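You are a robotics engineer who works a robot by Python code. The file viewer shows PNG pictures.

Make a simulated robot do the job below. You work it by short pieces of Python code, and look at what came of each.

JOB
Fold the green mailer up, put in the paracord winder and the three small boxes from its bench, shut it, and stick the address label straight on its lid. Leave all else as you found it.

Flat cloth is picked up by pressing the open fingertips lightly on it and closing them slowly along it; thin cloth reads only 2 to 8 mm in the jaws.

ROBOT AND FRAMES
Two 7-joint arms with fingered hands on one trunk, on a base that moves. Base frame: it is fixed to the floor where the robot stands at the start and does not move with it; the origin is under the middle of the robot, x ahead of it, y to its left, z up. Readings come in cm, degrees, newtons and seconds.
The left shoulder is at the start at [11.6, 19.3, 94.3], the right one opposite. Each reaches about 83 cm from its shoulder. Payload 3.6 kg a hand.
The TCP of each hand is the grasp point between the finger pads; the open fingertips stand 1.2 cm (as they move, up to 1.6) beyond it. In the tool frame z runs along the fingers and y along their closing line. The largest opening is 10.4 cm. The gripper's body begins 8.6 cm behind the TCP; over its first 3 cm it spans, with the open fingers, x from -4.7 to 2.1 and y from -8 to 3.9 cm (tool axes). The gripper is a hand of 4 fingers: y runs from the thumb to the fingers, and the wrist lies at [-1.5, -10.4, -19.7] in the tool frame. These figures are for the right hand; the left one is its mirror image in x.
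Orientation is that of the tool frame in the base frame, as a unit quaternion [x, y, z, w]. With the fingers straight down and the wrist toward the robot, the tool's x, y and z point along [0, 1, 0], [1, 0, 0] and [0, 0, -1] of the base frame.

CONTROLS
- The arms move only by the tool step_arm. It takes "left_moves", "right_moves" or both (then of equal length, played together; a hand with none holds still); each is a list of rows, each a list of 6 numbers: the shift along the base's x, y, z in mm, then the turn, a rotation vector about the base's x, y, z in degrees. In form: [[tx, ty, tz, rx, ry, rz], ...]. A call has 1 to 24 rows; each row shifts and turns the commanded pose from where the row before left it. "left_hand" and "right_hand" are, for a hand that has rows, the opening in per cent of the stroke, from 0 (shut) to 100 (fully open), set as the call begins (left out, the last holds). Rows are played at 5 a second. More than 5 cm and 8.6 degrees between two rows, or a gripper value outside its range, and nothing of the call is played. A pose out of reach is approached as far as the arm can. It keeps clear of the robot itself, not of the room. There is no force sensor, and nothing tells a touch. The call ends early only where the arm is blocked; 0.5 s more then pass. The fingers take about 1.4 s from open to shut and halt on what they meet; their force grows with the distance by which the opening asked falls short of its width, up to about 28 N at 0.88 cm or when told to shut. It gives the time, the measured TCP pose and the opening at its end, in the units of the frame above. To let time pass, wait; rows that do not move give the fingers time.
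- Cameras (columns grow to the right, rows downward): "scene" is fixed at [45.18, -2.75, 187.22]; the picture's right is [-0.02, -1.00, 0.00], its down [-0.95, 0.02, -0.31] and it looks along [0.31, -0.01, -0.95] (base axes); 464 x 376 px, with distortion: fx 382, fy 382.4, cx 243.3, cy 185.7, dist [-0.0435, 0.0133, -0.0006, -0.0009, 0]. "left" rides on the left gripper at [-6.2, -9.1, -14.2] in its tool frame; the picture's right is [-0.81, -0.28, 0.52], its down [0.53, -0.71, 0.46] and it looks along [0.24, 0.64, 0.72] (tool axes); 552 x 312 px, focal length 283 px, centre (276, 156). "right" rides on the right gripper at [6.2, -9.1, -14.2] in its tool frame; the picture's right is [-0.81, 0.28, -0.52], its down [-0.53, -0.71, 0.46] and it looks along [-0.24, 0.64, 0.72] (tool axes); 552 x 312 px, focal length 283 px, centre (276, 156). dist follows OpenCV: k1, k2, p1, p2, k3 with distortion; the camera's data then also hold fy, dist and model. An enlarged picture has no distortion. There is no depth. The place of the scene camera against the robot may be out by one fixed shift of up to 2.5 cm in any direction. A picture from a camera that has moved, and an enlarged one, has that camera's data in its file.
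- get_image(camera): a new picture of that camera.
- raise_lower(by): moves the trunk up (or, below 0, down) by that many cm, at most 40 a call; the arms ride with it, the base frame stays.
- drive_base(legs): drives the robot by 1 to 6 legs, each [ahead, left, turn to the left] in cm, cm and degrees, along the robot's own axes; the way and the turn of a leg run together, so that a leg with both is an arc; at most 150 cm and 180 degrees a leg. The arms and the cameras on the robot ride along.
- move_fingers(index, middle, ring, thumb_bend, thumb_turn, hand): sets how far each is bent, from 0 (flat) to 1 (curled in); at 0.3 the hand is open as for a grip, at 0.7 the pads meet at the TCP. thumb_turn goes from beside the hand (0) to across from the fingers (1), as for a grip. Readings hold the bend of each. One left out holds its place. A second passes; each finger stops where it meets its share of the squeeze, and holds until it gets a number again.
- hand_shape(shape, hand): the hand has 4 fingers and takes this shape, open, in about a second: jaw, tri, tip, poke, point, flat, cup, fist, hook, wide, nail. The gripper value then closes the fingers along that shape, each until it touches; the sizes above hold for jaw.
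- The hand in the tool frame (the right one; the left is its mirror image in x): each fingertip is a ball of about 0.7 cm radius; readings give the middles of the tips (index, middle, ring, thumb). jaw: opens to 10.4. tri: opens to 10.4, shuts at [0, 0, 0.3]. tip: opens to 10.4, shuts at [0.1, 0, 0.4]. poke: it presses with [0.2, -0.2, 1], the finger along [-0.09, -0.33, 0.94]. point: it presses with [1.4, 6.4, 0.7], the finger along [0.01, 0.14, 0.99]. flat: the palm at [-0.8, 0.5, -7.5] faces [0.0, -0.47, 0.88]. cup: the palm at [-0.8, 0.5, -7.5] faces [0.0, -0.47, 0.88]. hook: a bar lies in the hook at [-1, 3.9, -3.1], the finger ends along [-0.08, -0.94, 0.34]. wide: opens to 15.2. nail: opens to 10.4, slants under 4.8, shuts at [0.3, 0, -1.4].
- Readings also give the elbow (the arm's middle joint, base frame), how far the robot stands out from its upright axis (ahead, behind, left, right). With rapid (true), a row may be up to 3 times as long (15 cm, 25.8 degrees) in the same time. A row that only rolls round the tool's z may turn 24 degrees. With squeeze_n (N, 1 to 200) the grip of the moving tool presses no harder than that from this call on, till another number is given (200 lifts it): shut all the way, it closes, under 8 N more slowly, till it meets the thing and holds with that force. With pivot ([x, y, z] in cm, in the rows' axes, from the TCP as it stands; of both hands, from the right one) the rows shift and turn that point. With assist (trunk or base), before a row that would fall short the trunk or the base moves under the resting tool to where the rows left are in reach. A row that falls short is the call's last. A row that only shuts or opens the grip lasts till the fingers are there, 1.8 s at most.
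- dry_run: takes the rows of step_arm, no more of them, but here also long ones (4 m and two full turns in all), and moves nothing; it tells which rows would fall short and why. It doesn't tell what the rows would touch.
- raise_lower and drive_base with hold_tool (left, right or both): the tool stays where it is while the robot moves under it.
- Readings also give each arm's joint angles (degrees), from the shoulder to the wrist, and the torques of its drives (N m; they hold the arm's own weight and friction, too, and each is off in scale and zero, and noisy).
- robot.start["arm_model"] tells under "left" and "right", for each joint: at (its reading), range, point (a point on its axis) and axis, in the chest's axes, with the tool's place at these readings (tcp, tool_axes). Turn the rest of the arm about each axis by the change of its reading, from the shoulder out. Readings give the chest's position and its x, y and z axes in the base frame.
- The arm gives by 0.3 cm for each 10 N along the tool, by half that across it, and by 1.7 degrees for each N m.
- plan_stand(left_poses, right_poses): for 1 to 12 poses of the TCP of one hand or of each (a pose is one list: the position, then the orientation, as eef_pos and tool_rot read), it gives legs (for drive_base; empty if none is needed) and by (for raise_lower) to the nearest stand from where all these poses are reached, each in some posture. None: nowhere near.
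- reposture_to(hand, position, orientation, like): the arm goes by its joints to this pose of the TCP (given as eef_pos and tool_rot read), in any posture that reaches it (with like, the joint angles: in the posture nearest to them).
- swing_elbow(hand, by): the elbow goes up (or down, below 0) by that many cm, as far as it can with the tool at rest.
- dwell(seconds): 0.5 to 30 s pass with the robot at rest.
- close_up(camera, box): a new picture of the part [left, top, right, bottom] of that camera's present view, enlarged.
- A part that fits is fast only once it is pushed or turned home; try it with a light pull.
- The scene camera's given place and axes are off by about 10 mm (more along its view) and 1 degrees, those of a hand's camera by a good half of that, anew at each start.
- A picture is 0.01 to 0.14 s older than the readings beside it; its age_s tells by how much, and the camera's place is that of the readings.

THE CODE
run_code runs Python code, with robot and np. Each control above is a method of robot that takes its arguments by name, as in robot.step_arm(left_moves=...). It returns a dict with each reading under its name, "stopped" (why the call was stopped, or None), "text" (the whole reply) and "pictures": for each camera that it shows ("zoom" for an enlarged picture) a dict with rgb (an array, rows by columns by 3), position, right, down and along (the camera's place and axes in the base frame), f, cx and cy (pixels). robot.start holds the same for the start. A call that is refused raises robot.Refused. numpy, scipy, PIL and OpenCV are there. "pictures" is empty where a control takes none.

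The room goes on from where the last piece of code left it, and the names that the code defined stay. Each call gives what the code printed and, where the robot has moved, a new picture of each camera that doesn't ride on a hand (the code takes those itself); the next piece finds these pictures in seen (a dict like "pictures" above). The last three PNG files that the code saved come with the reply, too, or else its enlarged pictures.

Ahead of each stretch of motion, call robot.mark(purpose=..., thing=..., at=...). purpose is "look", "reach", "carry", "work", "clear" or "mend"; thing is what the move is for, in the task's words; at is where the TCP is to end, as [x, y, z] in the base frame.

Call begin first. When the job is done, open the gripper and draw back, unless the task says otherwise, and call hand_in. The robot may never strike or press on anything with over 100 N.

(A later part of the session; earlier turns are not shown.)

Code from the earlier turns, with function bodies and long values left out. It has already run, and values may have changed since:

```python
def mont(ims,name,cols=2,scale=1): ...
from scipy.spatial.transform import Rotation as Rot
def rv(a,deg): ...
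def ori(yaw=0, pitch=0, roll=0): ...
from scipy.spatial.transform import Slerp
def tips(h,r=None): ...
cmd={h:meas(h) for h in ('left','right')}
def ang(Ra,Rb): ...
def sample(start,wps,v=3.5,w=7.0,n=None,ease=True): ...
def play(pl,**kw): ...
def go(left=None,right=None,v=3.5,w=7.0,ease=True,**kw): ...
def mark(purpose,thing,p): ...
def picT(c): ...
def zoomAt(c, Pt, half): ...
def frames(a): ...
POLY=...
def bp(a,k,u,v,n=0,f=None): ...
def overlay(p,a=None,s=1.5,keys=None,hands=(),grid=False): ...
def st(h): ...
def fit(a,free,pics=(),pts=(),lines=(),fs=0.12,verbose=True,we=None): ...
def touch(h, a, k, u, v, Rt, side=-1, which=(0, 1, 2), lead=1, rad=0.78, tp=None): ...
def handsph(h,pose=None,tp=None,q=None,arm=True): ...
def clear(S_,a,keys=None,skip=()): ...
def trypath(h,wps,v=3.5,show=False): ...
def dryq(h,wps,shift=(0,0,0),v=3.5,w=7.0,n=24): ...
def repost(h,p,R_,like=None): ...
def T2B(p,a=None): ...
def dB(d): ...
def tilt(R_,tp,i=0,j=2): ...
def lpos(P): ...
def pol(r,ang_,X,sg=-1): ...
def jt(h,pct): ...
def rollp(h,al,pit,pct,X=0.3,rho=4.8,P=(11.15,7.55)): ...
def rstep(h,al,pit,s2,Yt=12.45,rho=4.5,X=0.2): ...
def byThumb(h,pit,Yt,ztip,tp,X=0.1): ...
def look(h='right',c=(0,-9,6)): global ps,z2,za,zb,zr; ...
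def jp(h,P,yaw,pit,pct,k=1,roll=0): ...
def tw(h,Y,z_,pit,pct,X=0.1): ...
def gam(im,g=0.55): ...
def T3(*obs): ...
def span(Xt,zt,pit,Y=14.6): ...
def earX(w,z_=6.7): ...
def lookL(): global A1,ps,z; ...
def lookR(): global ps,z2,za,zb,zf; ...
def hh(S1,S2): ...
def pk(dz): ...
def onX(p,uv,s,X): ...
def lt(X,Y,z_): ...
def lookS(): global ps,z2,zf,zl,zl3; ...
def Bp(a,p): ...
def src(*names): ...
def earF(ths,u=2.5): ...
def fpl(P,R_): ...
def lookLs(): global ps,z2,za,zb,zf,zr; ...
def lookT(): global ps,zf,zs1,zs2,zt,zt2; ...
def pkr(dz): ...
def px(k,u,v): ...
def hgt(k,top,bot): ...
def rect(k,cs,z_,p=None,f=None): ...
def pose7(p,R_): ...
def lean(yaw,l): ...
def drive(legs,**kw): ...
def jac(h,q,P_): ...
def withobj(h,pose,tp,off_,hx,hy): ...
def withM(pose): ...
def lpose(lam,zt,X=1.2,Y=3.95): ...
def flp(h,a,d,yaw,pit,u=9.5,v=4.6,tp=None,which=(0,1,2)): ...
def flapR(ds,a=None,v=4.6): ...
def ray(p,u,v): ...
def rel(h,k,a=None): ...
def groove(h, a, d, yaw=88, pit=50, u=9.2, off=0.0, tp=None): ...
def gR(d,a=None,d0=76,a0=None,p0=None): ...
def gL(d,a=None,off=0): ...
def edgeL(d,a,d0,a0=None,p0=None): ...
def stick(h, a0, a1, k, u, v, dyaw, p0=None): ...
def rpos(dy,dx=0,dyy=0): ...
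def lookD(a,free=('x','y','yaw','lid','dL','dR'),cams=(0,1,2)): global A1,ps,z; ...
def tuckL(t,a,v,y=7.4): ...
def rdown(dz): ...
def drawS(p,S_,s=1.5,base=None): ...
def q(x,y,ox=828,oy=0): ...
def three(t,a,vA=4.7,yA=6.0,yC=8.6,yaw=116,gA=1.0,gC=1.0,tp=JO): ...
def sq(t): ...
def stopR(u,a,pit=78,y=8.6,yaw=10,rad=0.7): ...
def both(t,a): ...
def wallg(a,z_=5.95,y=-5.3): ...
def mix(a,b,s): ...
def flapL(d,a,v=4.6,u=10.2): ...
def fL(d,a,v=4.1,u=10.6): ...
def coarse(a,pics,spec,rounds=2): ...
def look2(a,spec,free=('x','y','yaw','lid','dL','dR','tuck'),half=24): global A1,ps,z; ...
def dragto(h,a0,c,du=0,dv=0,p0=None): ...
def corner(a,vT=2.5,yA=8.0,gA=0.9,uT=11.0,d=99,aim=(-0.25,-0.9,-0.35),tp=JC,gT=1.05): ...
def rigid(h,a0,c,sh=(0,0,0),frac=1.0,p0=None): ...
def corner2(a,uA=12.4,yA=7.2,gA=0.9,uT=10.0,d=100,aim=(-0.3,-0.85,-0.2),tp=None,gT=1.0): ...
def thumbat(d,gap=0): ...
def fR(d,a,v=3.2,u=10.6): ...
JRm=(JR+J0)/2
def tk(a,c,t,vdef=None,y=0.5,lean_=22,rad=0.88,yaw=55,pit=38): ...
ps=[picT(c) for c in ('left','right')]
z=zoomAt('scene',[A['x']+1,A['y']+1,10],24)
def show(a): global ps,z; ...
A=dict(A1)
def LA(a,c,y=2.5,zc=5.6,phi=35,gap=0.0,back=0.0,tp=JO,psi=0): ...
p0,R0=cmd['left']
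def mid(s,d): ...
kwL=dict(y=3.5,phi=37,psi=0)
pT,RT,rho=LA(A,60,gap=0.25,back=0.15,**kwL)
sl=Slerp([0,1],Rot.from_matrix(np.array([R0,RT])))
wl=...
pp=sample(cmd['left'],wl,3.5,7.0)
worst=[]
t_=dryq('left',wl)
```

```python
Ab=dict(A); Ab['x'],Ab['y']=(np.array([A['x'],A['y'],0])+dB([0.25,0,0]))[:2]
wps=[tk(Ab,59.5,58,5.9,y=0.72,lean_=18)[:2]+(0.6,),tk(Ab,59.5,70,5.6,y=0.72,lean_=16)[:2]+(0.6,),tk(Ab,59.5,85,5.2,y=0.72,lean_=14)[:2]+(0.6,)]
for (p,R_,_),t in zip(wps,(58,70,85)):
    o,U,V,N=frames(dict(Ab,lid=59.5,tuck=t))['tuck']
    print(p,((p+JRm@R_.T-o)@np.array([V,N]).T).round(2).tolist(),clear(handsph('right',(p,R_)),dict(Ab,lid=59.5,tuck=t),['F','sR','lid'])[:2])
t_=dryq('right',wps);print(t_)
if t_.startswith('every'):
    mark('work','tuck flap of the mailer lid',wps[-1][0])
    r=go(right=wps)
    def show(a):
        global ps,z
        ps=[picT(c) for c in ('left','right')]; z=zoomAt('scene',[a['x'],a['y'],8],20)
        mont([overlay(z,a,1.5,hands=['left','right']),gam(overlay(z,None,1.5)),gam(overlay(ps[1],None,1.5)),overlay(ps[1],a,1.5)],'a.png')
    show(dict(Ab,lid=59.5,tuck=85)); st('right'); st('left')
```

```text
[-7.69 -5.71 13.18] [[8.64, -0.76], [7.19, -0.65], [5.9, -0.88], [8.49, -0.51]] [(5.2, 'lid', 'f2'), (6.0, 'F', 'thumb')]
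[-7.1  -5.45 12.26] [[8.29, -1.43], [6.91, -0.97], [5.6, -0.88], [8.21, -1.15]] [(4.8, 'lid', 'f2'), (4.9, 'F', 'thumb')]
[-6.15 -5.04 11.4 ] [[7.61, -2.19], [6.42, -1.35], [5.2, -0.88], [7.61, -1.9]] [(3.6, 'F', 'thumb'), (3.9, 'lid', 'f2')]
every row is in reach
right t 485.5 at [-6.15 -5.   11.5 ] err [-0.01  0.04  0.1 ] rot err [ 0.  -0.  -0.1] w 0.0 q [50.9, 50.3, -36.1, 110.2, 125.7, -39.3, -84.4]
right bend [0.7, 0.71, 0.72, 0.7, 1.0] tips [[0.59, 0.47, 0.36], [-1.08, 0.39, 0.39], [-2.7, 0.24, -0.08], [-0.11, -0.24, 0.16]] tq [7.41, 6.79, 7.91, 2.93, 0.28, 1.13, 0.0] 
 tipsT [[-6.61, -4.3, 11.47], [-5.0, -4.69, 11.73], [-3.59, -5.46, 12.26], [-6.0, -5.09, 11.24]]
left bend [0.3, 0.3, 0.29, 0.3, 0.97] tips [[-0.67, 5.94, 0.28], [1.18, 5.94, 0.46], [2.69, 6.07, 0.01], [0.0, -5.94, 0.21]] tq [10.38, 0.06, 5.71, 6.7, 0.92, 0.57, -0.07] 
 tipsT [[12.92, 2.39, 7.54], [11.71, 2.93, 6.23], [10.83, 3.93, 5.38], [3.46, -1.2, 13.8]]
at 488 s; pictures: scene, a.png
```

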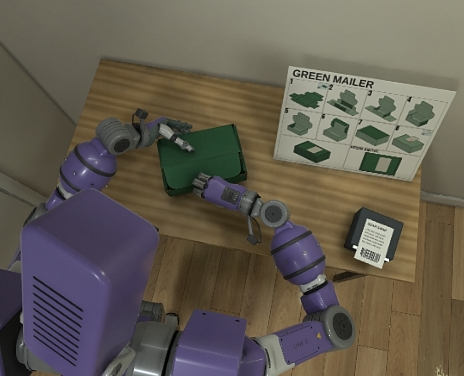

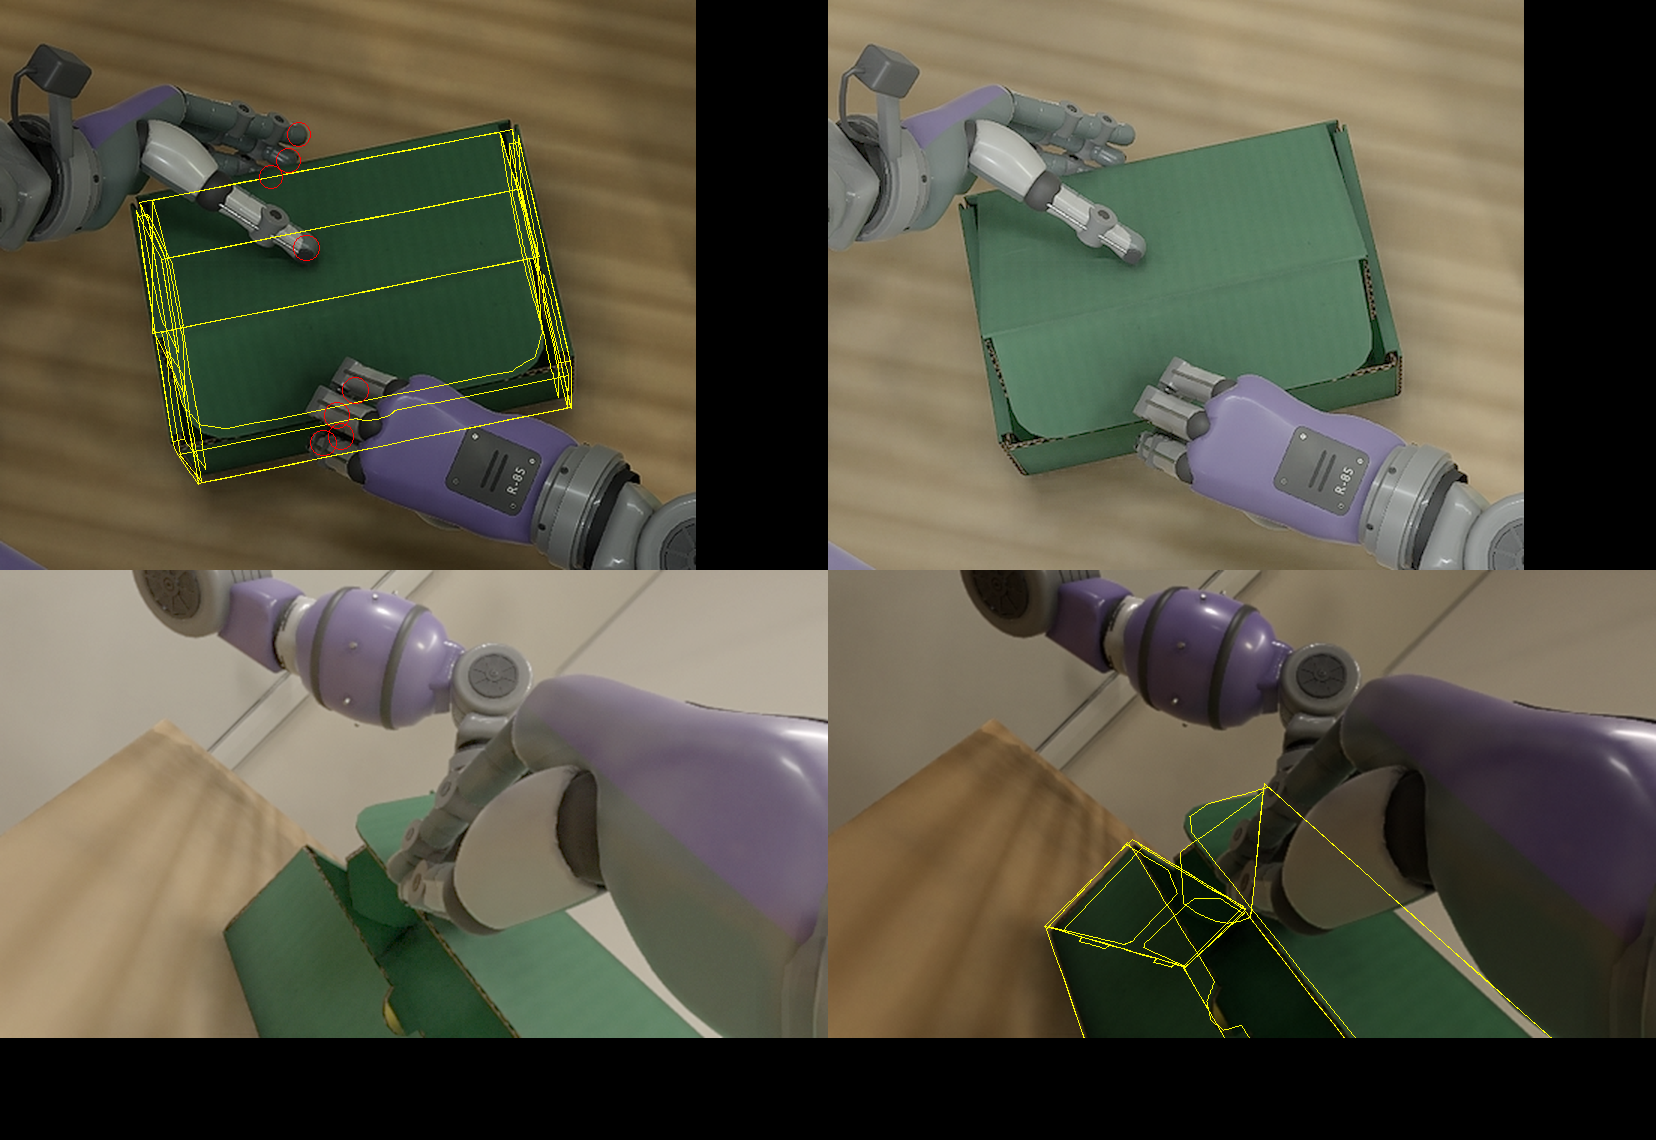

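```python
a=fit(dict(Ab,lid=61,tuck=76),['x','y','yaw'],[z]+ps)
A1=fit(a,['x','y','yaw','lid','tuck','B'],[z]+ps)
mont([overlay(z,A1,1.5,hands=['left','right']),gam(overlay(z,None,1.5)),overlay(ps[0],A1,1.5),overlay(ps[1],A1,1.5)],'a.png')
f=frames(A1)
for h,k in (('right','tuck'),('left','lid'),('left','B')):
    o,U,V,N=f[k]; print(h,k,((tips(h)-o)@np.array([U,V,N]).T).round(2).tolist())
```

```text
{'x': 4.48, 'y': -2.64, 'yaw': 23.6} median res 0.062 n 681
{'x': 4.58, 'y': -2.64, 'yaw': 24.13, 'lid': 60.67, 'tuck': 76.0, 'B': 86.21} median res 0.053 n 681
right tuck [[3.06, 7.4, -1.86], [2.05, 6.27, -1.15], [0.77, 5.19, -0.88], [2.1, 7.39, -1.53]]
left lid [[1.19, -1.27, -1.2], [2.17, -1.25, 0.37], [3.44, -1.38, 1.3], [1.78, 10.61, -0.93]]
left B [[1.19, 7.63, -1.7], [2.17, 6.26, -0.91], [3.44, 5.39, -0.57], [1.78, 13.21, 8.79]]
at 488 s; pictures: a.png
```

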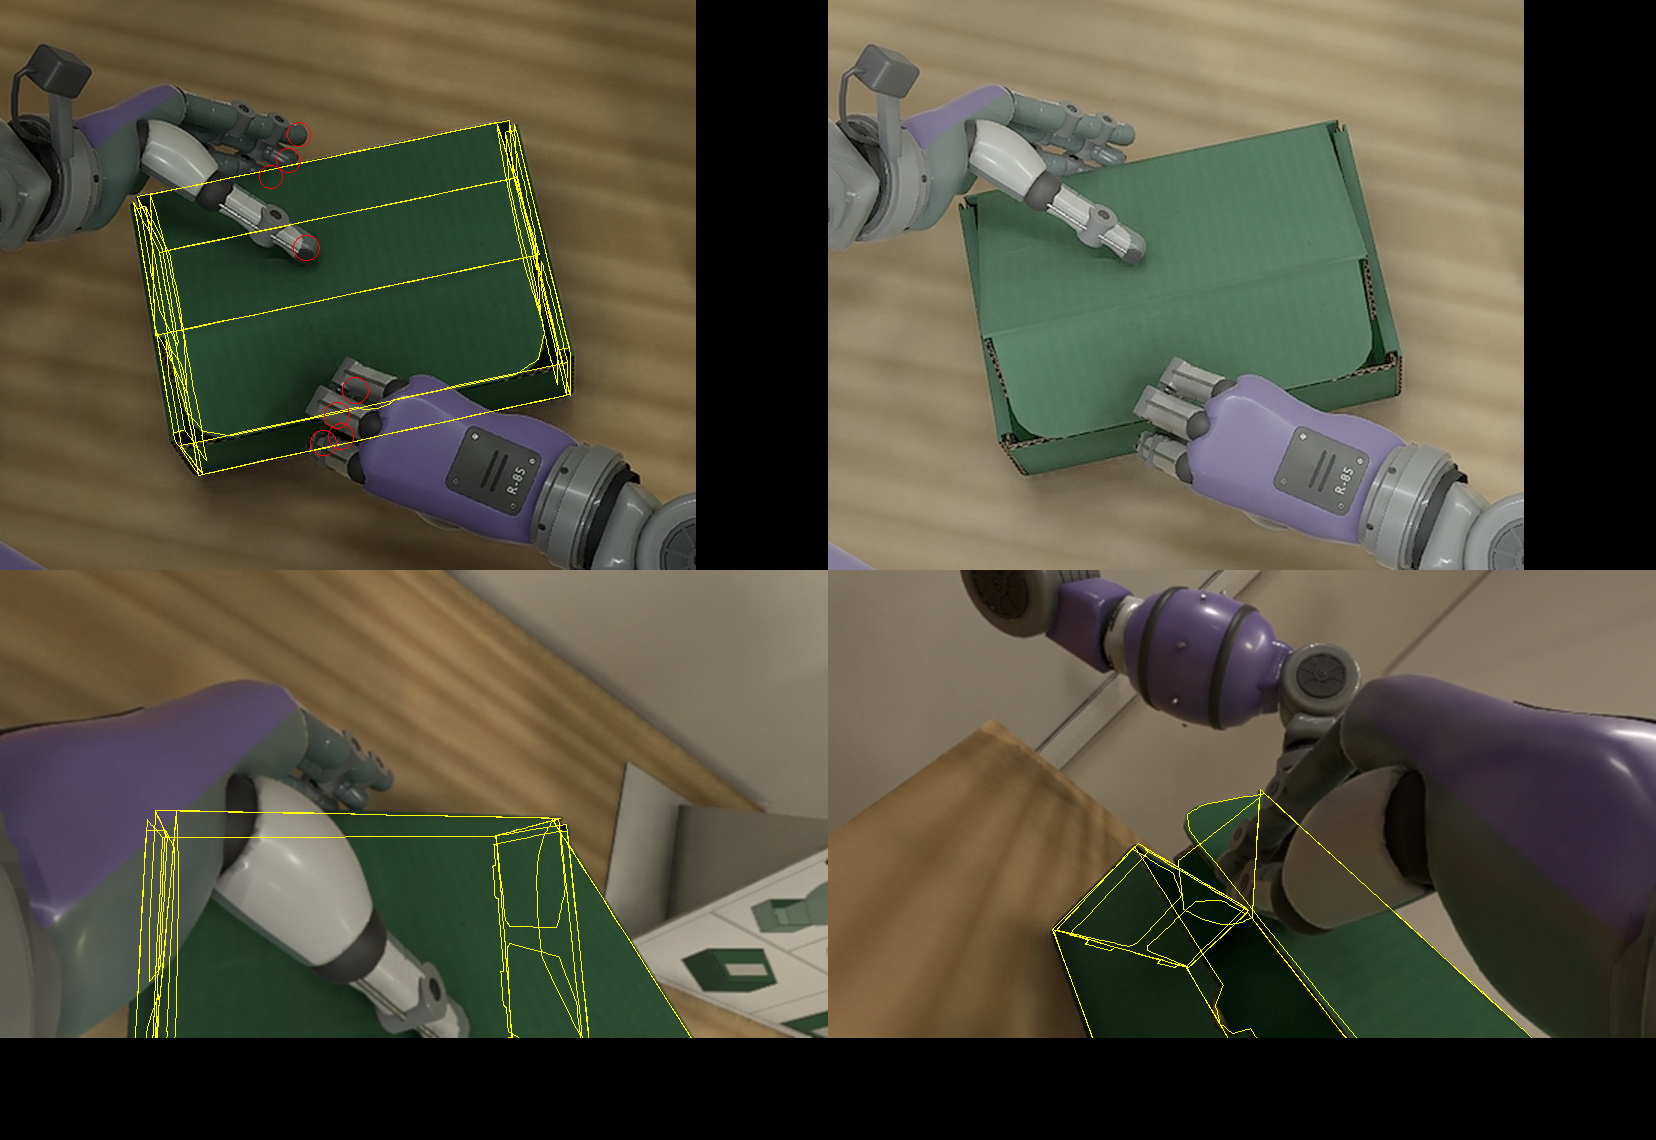

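```python
A=dict(A1)
wps=[tk(A,61,88,4.9,y=0.77,lean_=12)[:2]+(0.5,),tk(A,61,99,4.6,y=0.77,lean_=10)[:2]+(0.5,)]
for (p,R_,_),t in zip(wps,(88,99)):
    b=dict(A,lid=61,tuck=t); o,U,V,N=frames(b)['tuck']; S_=handsph('right',(p,R_))
    print(p,((p+JRm@R_.T-o)@np.array([V,N]).T).round(2).tolist(),clear(S_,b,['F','sR','lid'])[:2],min(s[0][2]-s[1] for s in S_), T2B(bp(b,'tuck',0,6.65)))
t_=dryq('right',wps);print(t_)
if t_.startswith('every'):
    mark('work','tuck flap of the mailer lid',wps[-1][0])
    r=go(right=wps)
    show(dict(A,lid=61,tuck=99)); st('right'); st('left')
    A1=fit(dict(A,lid=61,tuck=97),['x','y','yaw','lid','tuck','B'],[z]+ps)
```

```text
[-5.54 -4.89 10.82] [[7.11, -2.5], [6.05, -1.5], [4.9, -0.88], [7.16, -2.21]] [(3.2, 'F', 'f1'), (3.4, 'lid', 'f2')] 9.807664273055284 [-8.04  0.    9.61]
[-4.78 -4.55 10.57] [[6.39, -2.95], [5.58, -1.75], [4.6, -0.88], [6.5, -2.69]] [(2.4, 'lid', 'f2'), (2.6, 'F', 'thumb')] 9.556036137026387 [-6.93  0.    8.99]
every row is in reach
right t 491.2 at [-4.76 -4.46 10.62] err [0.02 0.09 0.05] rot err [ 0.1 -0.1 -0. ] w 0.0 q [55.8, 48.0, -39.5, 105.7, 123.6, -41.7, -79.9]
right bend [0.7, 0.71, 0.72, 0.7, 1.0] tips [[0.7, 0.34, 0.41], [-1.08, 0.39, 0.39], [-2.74, 0.0, -0.18], [-0.04, -0.15, 0.16]] tq [8.39, 5.85, 8.06, 3.32, 0.49, 1.1, 0.03] 
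 tipsT [[-5.33, -3.8, 10.46], [-3.6, -4.13, 10.76], [-2.14, -5.11, 11.14], [-4.69, -4.47, 10.41]]
left bend [0.3, 0.3, 0.3, 0.3, 0.97] tips [[-0.67, 5.94, 0.28], [1.18, 5.94, 0.46], [2.66, 6.03, 0.05], [0.04, -6.0, 0.25]] tq [10.59, -0.39, 6.14, 6.88, 0.8, 0.66, -0.05] 
 tipsT [[12.91, 2.38, 7.49], [11.71, 2.92, 6.18], [10.81, 3.86, 5.35], [3.38, -1.25, 13.74]]
{'x': 4.44, 'y': -2.63, 'yaw': 24.39, 'lid': 60.31, 'tuck': 97.0, 'B': 86.03} median res 0.034 n 715
at 493 s; pictures: scene, a.png
```

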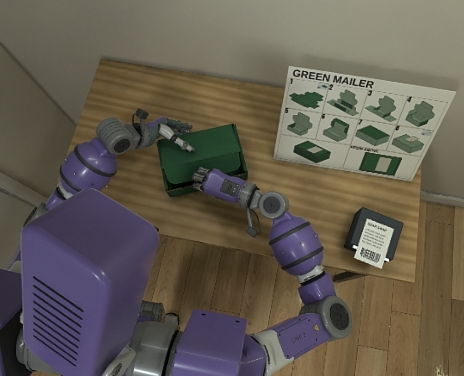

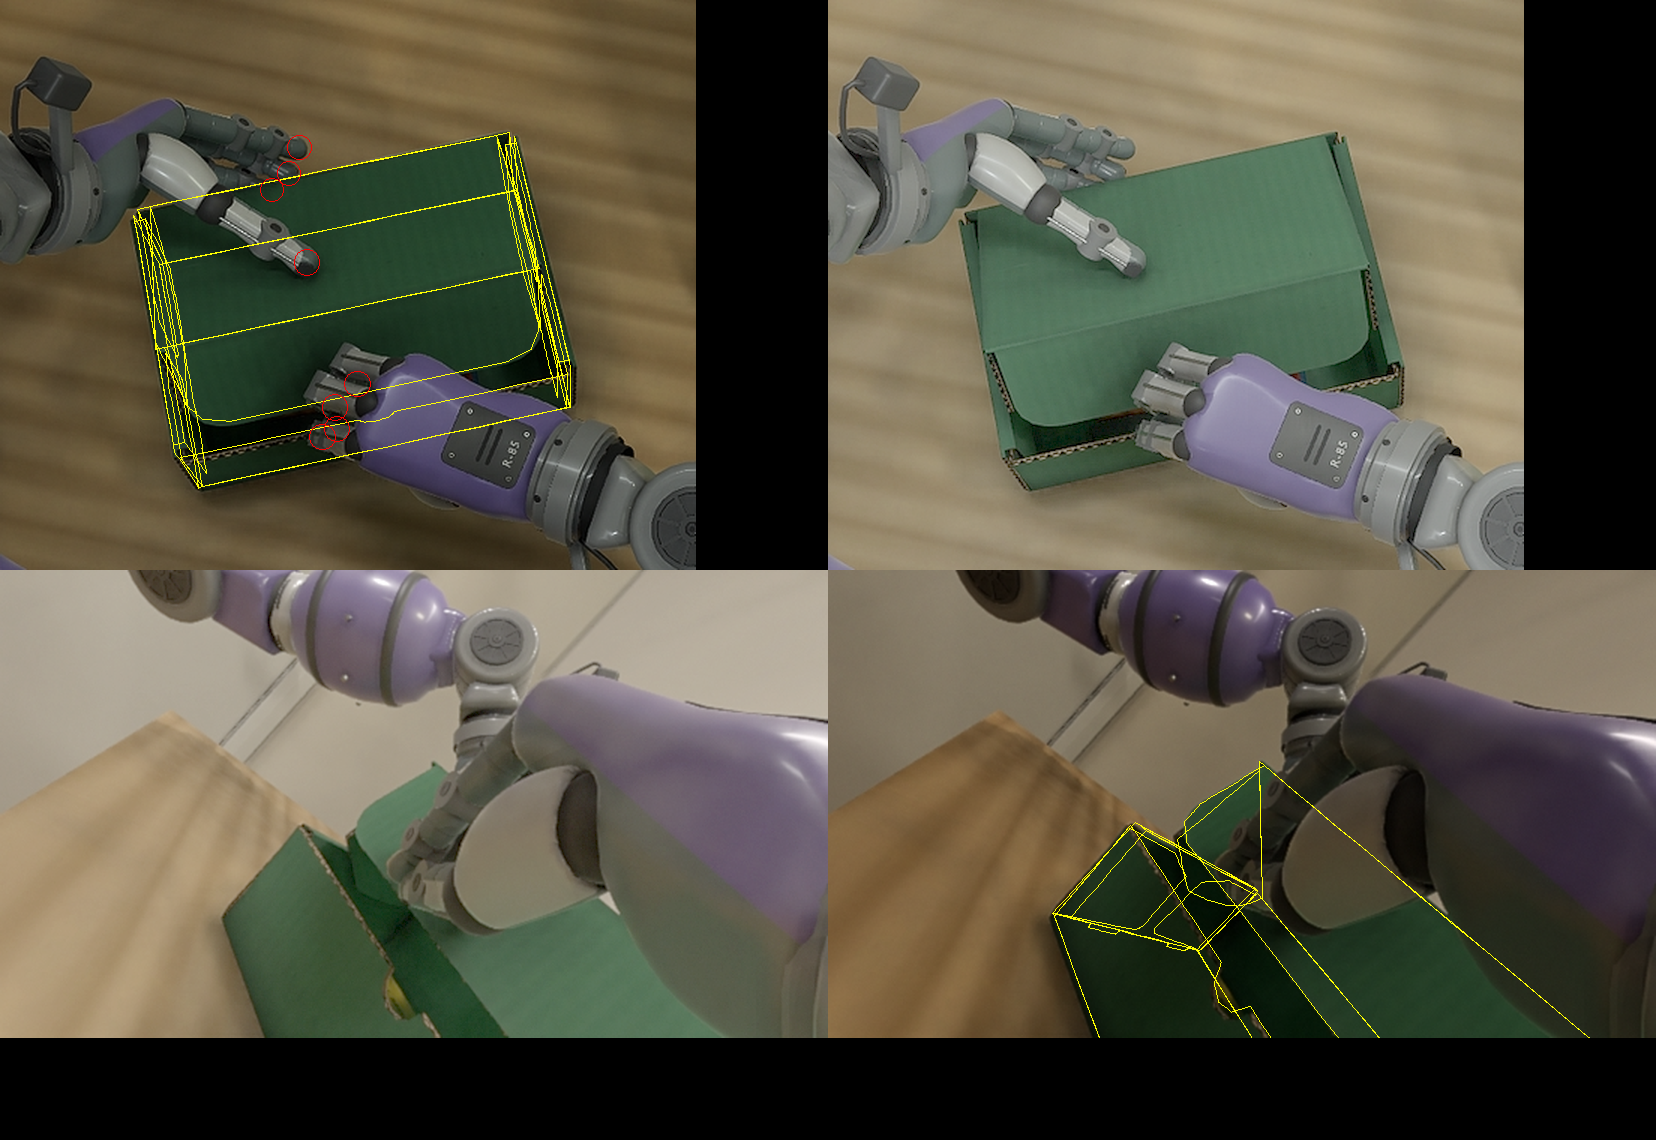

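```python
A=dict(A1)
kwL=dict(y=3.44,phi=37,psi=0,zc=5.4,gap=0.05,back=-0.3)
pr,Rr,_=LA(A,A['lid'],**kwL); dp=cmd['left'][0]-pr; print(dp,ang(Rr,cmd['left'][1]))
def LAc(c,**k):
    p,R_,_=LA(A,c,**dict(kwL,**k)); return (p+dp,R_)
cs=(64,68,71,74); vs=(4.5,4.2,4.0,3.8)
wR=[tk(A,c,100,v,y=0.72,lean_=8)[:2]+(0.5,) for c,v in zip(cs,vs)]
wL=[LAc(c) for c in cs]
for (p,R_,_),(pL,RL),c in zip(wR,wL,cs):
    b=dict(A,lid=c,tuck=100); o,U,V,N=frames(b)['tuck']; S_=handsph('right',(p,R_)); SL=handsph('left',(pL,RL))
    print(p,clear(S_,b,['F','sR','lid'])[:2],round(min(s[0][2]-s[1] for s in S_),1), T2B(bp(b,'tuck',0,6.65)),clear(SL,b,['lid','sL','B'],skip=('f2',))[:3],round(min(np.linalg.norm(a_[0]-b_[0])-a_[1]-b_[1] for a_ in S_ for b_ in SL),1))
def dens(h,wps,k=2):
    out=[];prev=cmd[h]
    for w_ in wps:
        out+=sample(prev,[w_[:2]],n=k,ease=False); prev=w_[:2]
    return out
print(dryq('right',wR),dryq('left',wL))
mark('work','lid of the mailer',wR[-1][0])
r=play({'left':dens('left',wL),'right':dens('right',wR)})
show(dict(A,lid=74,tuck=100)); st('right'); st('left')
A1=fit(dict(A,lid=74,tuck=99),['x','y','yaw','lid','tuck','B'],[z]+ps)
```

```text
[-0.15 -0.13  0.16] 1.0035248906659344
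[-4.95 -4.65  9.97] [(2.1, 'F', 'f1'), (2.1, 'lid', 'f2')] 9.0 [-6.86  0.    8.22] [(0.1, 'B', 'f1'), (0.2, 'lid', 'thumb'), (2.9, 'sL', 'palm')] 4.9
[-5.05 -4.7   9.21] [(1.4, 'F', 'f1'), (1.7, 'lid', 'f2')] 8.2 [-6.9   0.    7.18] [(0.0, 'B', 'f1'), (0.2, 'lid', 'thumb'), (2.8, 'sL', 'palm')] 4.6
[-5.11 -4.72  8.61] [(0.9, 'F', 'f1'), (1.4, 'lid', 'f2')] 7.6 [-6.87 -0.    6.4 ] [(-0.0, 'B', 'f1'), (0.2, 'lid', 'thumb'), (2.7, 'sL', 'palm')] 4.3
[-5.15 -4.74  8.02] [(0.3, 'F', 'f1'), (1.2, 'lid', 'f2')] 7.1 [-6.81  0.    5.62] [(-0.1, 'B', 'f1'), (0.1, 'lid', 'f1'), (2.6, 'sL', 'palm')] 4.0
every row is in reach every row is in reach
left t 498.0 at [7.11 0.59 9.74] err [ 0.19  0.23 -0.11] rot err [-0.   0.2  0.1] w 10.34 q [64.5, 23.7, -36.5, 102.4, 35.9, -67.9, 95.1]
right t 498.0 at [-5.19 -4.63  8.01] err [-0.04  0.11 -0.01] rot err [-0.1  0.2  0.1] w 0.0 q [54.1, 47.0, -40.0, 103.1, 123.3, -43.2, -81.4]
right bend [0.7, 0.71, 0.73, 0.7, 1.0] tips [[0.7, 0.34, 0.41], [-1.08, 0.39, 0.39], [-2.68, -0.13, -0.24], [-0.04, -0.15, 0.16]] tq [8.87, 5.45, 8.88, 4.36, 0.77, 1.41, -0.02] 
 tipsT [[-5.77, -3.99, 7.86], [-4.03, -4.29, 8.11], [-2.63, -5.38, 8.4], [-5.13, -4.65, 7.8]]
left bend [0.3, 0.3, 0.3, 0.3, 0.97] tips [[-0.67, 5.94, 0.28], [1.18, 5.94, 0.46], [2.85, 5.92, 0.1], [-0.11, -5.93, 0.18]] tq [8.62, -0.39, 4.26, 5.96, 0.57, 0.57, -0.33] 
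 tipsT [[12.51, 2.37, 7.86], [11.56, 3.01, 6.39], [10.63, 4.0, 5.36], [2.19, -1.89, 11.94]]
{'x': 4.45, 'y': -2.74, 'yaw': 25.09, 'lid': 70.6, 'tuck': 99.0, 'B': 87.02} median res 0.041 n 688
at 500 s; pictures: scene, a.png
```

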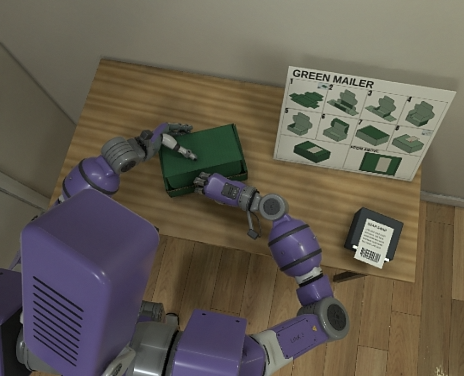

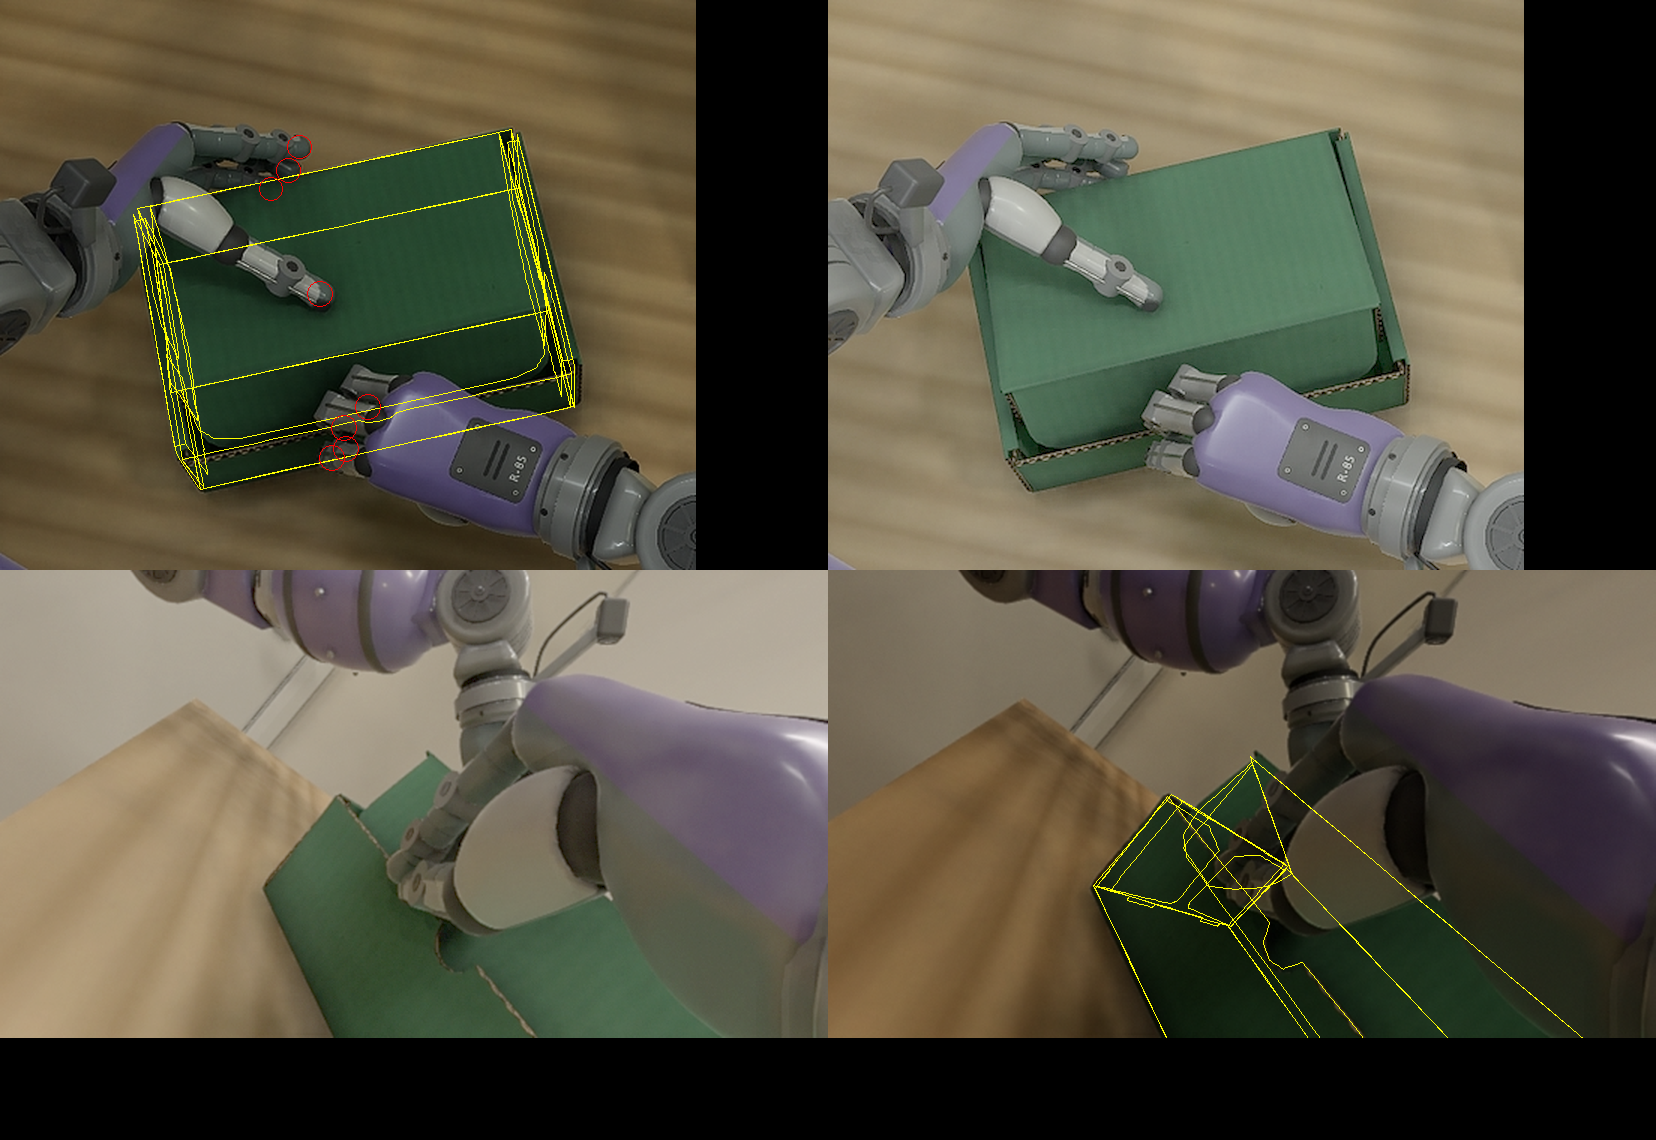

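```python
A=dict(A1)
f=frames(A)
for h,k in (('right','tuck'),('left','lid'),('left','B')):
    o,U,V,N=f[k]; print(h,k,((tips(h)-o)@np.array([U,V,N]).T).round(2).tolist())
print(T2B(bp(A,'tuck',0,6.65)))
kwL=dict(y=3.44,phi=37,psi=0,zc=5.4,gap=-0.1,back=-0.2)
pr,Rr,_=LA(A,A['lid'],**kwL); dp=cmd['left'][0]-pr; print(dp,ang(Rr,cmd['left'][1]))
wL=[LAc(c,back=b_) for c,b_ in ((73,-0.2),(76,-0.1),(80,0.1),(84,0.3))]
pR,RR=cmd['right']
wR=[(pR+dB(d),RR) for d in ([-0.25,0,0.15],[-0.7,0,0.6],[-1.2,-0.5,1.8],[-1.2,-1.5,3.2])]
for (p,R_),(pL,RL),c in zip(wR,wL,(73,76,80,84)):
    b=dict(A,lid=c,tuck=90); S_=handsph('right',(p,R_)); SL=handsph('left',(pL,RL))
    print(p,clear(S_,b,['F','tuck','lid'])[:2],clear(SL,b,['lid','sL','B'],skip=('f2',))[:3],round(min(s[0][2]-s[1] for s in SL),1),round(min(np.linalg.norm(a_[0]-b_[0])-a_[1]-b_[1] for a_ in S_ for b_ in SL),1))
print(dryq('right',wR),dryq('left',wL))
```

```text
right tuck [[3.21, 5.73, -2.97], [2.19, 5.16, -1.62], [0.61, 4.69, -0.91], [2.34, 5.73, -2.66]]
left lid [[1.21, -1.26, -1.2], [2.19, -1.28, 0.38], [3.49, -1.28, 1.5], [1.74, 10.6, -0.73]]
left B [[1.21, 7.91, -1.59], [2.19, 6.41, -1.08], [3.49, 5.36, -0.71], [1.74, 11.41, 9.76]]
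[-7.1  -0.    6.28]
[-0.21 -0.09  0.05] 1.407623845590062
[-5.38 -4.85  8.17] [(-0.1, 'tuck', 'f2'), (0.6, 'F', 'f1')] [(-0.0, 'B', 'f1'), (0.1, 'lid', 'thumb'), (2.5, 'sL', 'palm')] 4.7 4.3
[-5.79 -5.04  8.62] [(0.7, 'tuck', 'f2'), (1.2, 'F', 'f1')] [(0.0, 'B', 'f1'), (0.1, 'lid', 'thumb'), (2.4, 'sL', 'palm')] 4.7 4.5
[-6.03 -5.71  9.82] [(1.6, 'tuck', 'f2'), (1.8, 'lid', 'f2')] [(0.1, 'lid', 'thumb'), (0.2, 'B', 'f1'), (2.2, 'sL', 'palm')] 4.6 5.0
[-5.6  -6.61 11.22] [(2.4, 'lid', 'f2'), (2.4, 'tuck', 'f2')] [(0.1, 'lid', 'thumb'), (0.3, 'B', 'f1'), (2.0, 'sL', 'palm')] 4.6 5.4
every row is in reach every row is in reach
at 503 s; pictures: scene
```

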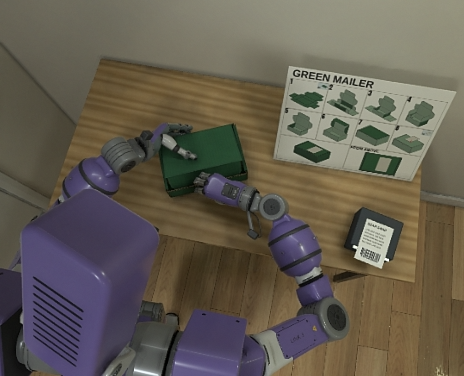

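```python
mark('work','lid of the mailer',wL[-1][0])
r=play({'left':dens('left',wL),'right':dens('right',wR)})
show(dict(A,lid=83,tuck=88)); st('right'); st('left')
A1=fit(dict(A,lid=83,tuck=88),['x','y','yaw','lid','B','F'],[z]+ps)
```

```text
left t 505.1 at [6.64 0.12 8.5 ] err [ 0.03 -0.09 -0.22] rot err [-0.3  0.3 -0. ] w 9.36 q [59.4, 24.0, -39.0, 106.5, 22.4, -61.6, 95.7]
right t 505.1 at [-5.61 -6.57 11.25] err [-0.01  0.04  0.03] rot err [ 0.1 -0.   0. ] w 0.0 q [55.4, 51.7, -38.4, 106.7, 126.1, -43.6, -78.8]
right bend [0.7, 0.71, 0.71, 0.7, 1.0] tips [[0.7, 0.34, 0.41], [-1.08, 0.39, 0.39], [-2.77, 0.21, -0.11], [-0.04, -0.15, 0.16]] tq [7.98, 6.48, 7.82, 3.76, 0.79, 0.27, 0.05] 
 tipsT [[-6.19, -5.92, 11.1], [-4.45, -6.23, 11.35], [-2.92, -7.01, 11.79], [-5.55, -6.58, 11.04]]
left bend [0.3, 0.3, 0.3, 0.38, 0.97] tips [[-0.67, 5.94, 0.28], [1.18, 5.94, 0.46], [2.68, 5.98, 0.03], [-0.03, -5.55, 0.15]] tq [8.15, 1.64, 5.88, 5.24, -0.52, 0.4, -0.24] 
 tipsT [[12.25, 2.05, 7.74], [11.57, 2.8, 6.18], [10.92, 3.86, 5.24], [1.75, -2.31, 9.49]]
{'x': 4.38, 'y': -2.93, 'yaw': 25.51, 'lid': 84.99, 'B': 86.93, 'F': 88.39} median res 0.027 n 704
at 507 s; pictures: scene, a.png
```

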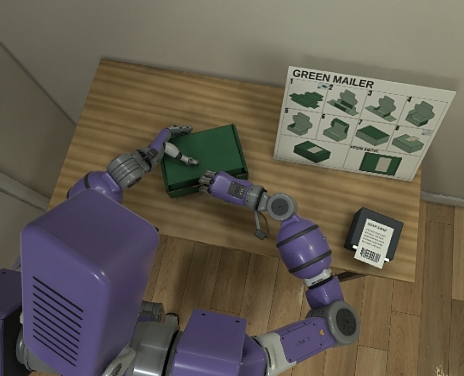

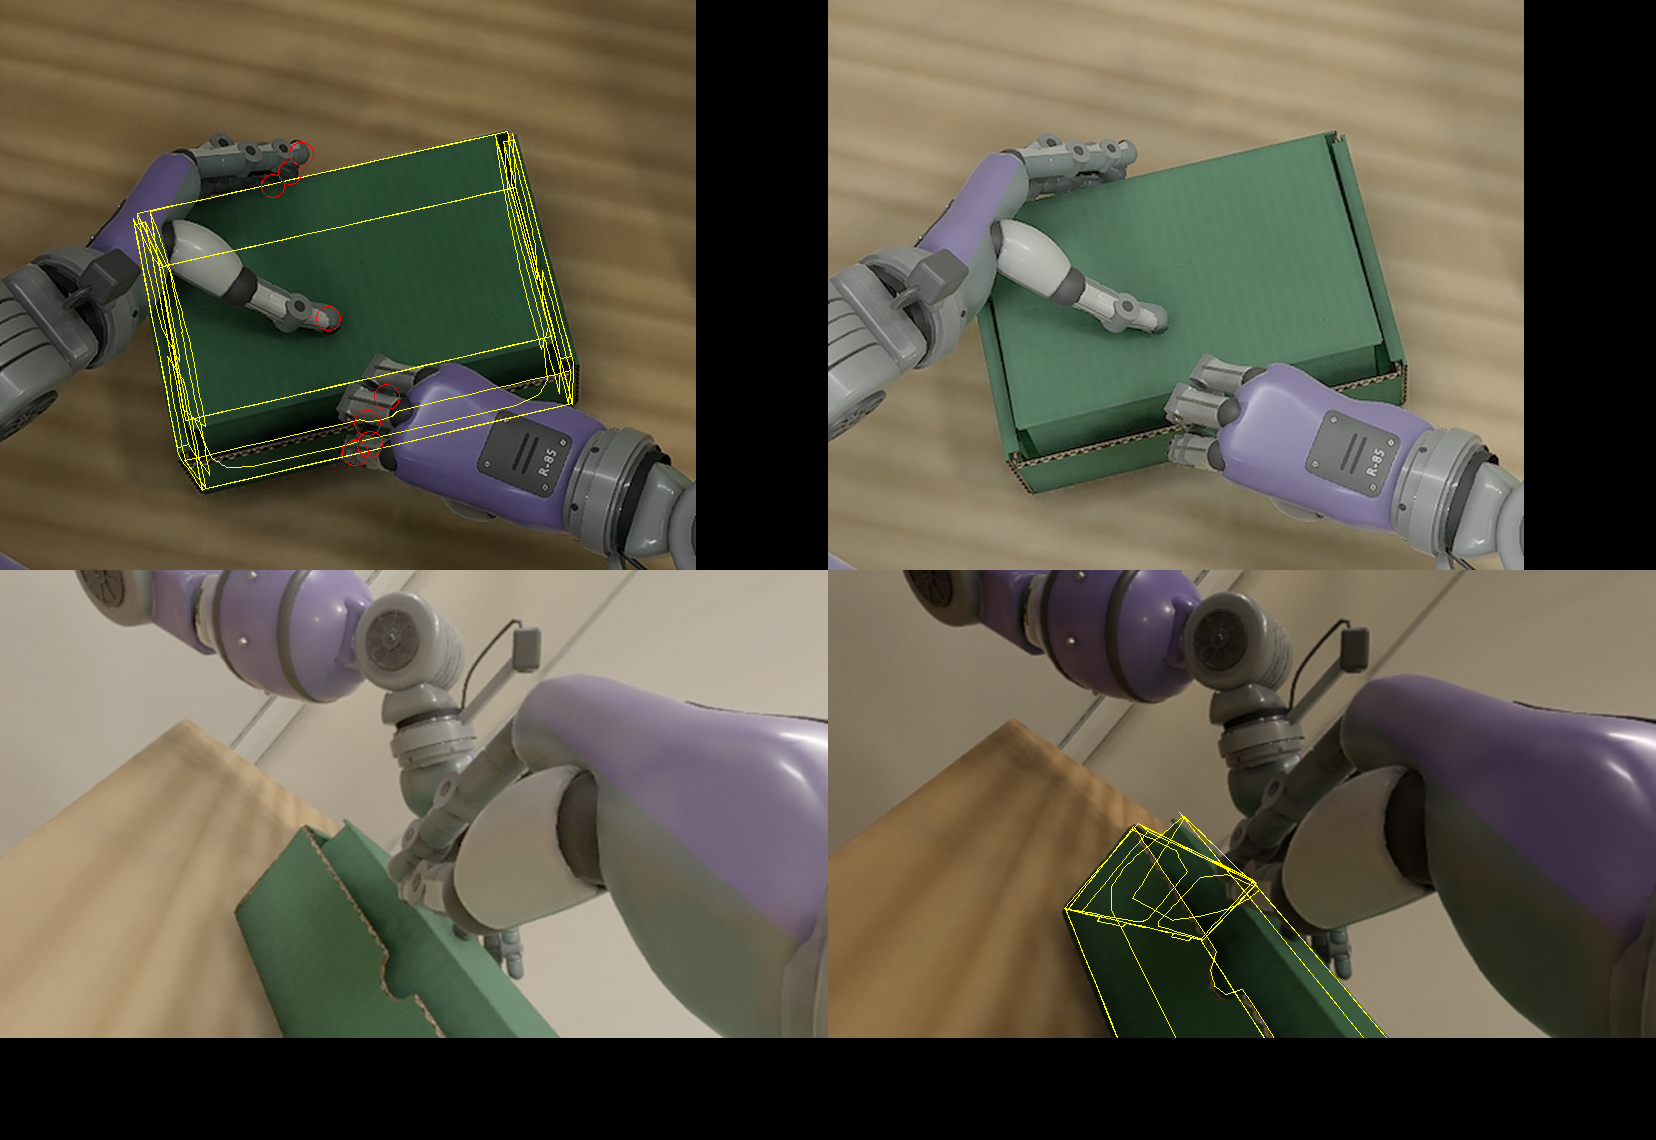

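```python
A=dict(A1)
RP=rv(dB([0,1,0]),-3)@ori(A['yaw']+55,42)
def pressR(c,y=-3.0,v=13.2,gap=0,a=None):
    return touch('right',dict(a or A,lid=c),'lid',y,v,RP,side=-1,which=(0,1,2,3),lead=0,rad=0.88+gap,tp=JRm)
wR=[pressR(85,gap=1.2)+(1.5,),pressR(85)+(0.8,),pressR(89)+(0.5,),pressR(93)+(0.5,)]
for p,R_,_ in wR:
    S_=handsph('right',(p,R_)); SL=handsph('left')
    print(p,[T2B(x).round(1).tolist() for x in p+JRm@R_.T],clear(S_,A,['F','sR'])[:2],round(min(np.linalg.norm(a_[0]-b_[0])-a_[1]-b_[1] for a_ in S_ for b_ in SL),1))
print(dryq('right',wR)); print(POLY['dL'],POLY['tuck'])
```

```text
[ 1.82 -8.36 11.47] [[-4.9, -3.0, 11.4], [-3.4, -4.1, 11.5], [-2.2, -5.1, 11.9], [-4.7, -4.0, 11.1]] [(4.0, 'F', 'thumb'), (4.7, 'sR', 'thumb')] 4.3
[ 1.66 -8.43 10.29] [[-5.1, -3.0, 10.2], [-3.6, -4.1, 10.3], [-2.4, -5.1, 10.7], [-4.9, -4.0, 9.9]] [(2.8, 'F', 'thumb'), (3.7, 'sR', 'thumb')] 4.1
[ 1.51 -8.51  9.39] [[-5.2, -3.0, 9.3], [-3.8, -4.1, 9.4], [-2.5, -5.1, 9.8], [-5.0, -4.0, 9.0]] [(1.9, 'F', 'thumb'), (3.1, 'sR', 'thumb')] 4.2
[ 1.4  -8.56  8.49] [[-5.3, -3.0, 8.4], [-3.9, -4.1, 8.5], [-2.7, -5.1, 8.9], [-5.2, -4.0, 8.1]] [(1.0, 'F', 'thumb'), (2.5, 'sR', 'thumb')] 4.3
every row is in reach
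[(0.2, 0), (0.45, 1.2), (1.2, 2.5), (2.3, 3.6), (4.2, 5.05), (6.4, 6.35), (11.55, 6.35), (13.8, 0)] [(-10, 0), (10, 0), (10, 4.6), (9.4, 6.05), (8, 6.65), (-8, 6.65), (-9.4, 6.05), (-10, 4.6)]
at 510 s; pictures: scene
```

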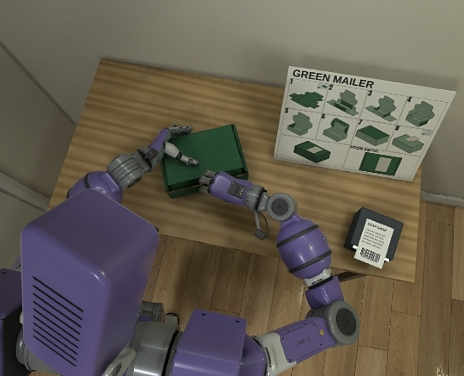

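```python
pL0,RL0=cmd['left']
wL=[(pL0,RL0),(pL0,RL0),LAc(87.5,back=0.5),LAc(91,back=0.6)]
wL=[(pL0,RL0),(pL0,RL0)]+[(lambda x:(x[0]+dp,x[1]))(LA(A,c,**dict(kwL,back=b_,gap=0.05,y=3.6))) for c,b_ in ((87.5,0.5),(91,0.6))]
print([w_[0] for w_ in wL],pL0,dryq('left',wL))
mark('work','lid of the mailer',wR[-1][0])
r=play({'left':dens('left',wL),'right':dens('right',wR)})
show(dict(A,lid=93,tuck=84)); st('right'); st('left')
A1=fit(dict(A,lid=93,tuck=84),['x','y','yaw','lid','B','F'],[z]+ps)
```

```text
[array([6.61, 0.21, 8.72]), array([6.61, 0.21, 8.72]), array([6.53, 0.23, 8.48]), array([6.53, 0.23, 8.17])] [6.61 0.21 8.72] every row is in reach
left t 513.8 at [6.57 0.17 7.91] err [ 0.04 -0.06 -0.26] rot err [-0.1  0.1 -0.1] w 9.28 q [57.3, 24.4, -40.5, 107.7, 15.2, -58.1, 96.6]
right t 513.8 at [ 1.57 -8.48  8.65] err [0.17 0.08 0.16] rot err [ 0.1 -0.2 -0. ] w 0.0 q [64.7, 41.0, -39.5, 81.3, 130.0, -58.4, -85.5]
right bend [0.7, 0.71, 0.71, 0.7, 1.0] tips [[0.7, 0.34, 0.41], [-1.08, 0.39, 0.39], [-2.77, 0.21, -0.11], [-0.14, -0.06, 0.09]] tq [9.24, 6.49, 7.66, 4.49, 0.85, -0.05, 0.03] 
 tipsT [[0.97, -7.84, 8.56], [2.73, -8.12, 8.69], [4.3, -8.86, 9.0], [1.72, -8.49, 8.55]]
left bend [0.3, 0.3, 0.3, 0.38, 0.97] tips [[-0.67, 5.94, 0.28], [1.18, 5.94, 0.46], [2.68, 5.98, 0.03], [-0.03, -5.55, 0.15]] tq [8.17, 1.34, 6.46, 5.64, -0.57, 0.63, -0.16] 
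 tipsT [[12.21, 2.15, 7.73], [11.66, 2.97, 6.15], [11.09, 4.07, 5.21], [1.63, -2.33, 8.35]]
{'x': 4.28, 'y': -2.79, 'yaw': 25.3, 'lid': 78.77, 'B': 87.21, 'F': 86.81} median res 0.051 n 777
at 516 s; pictures: scene, a.png
```

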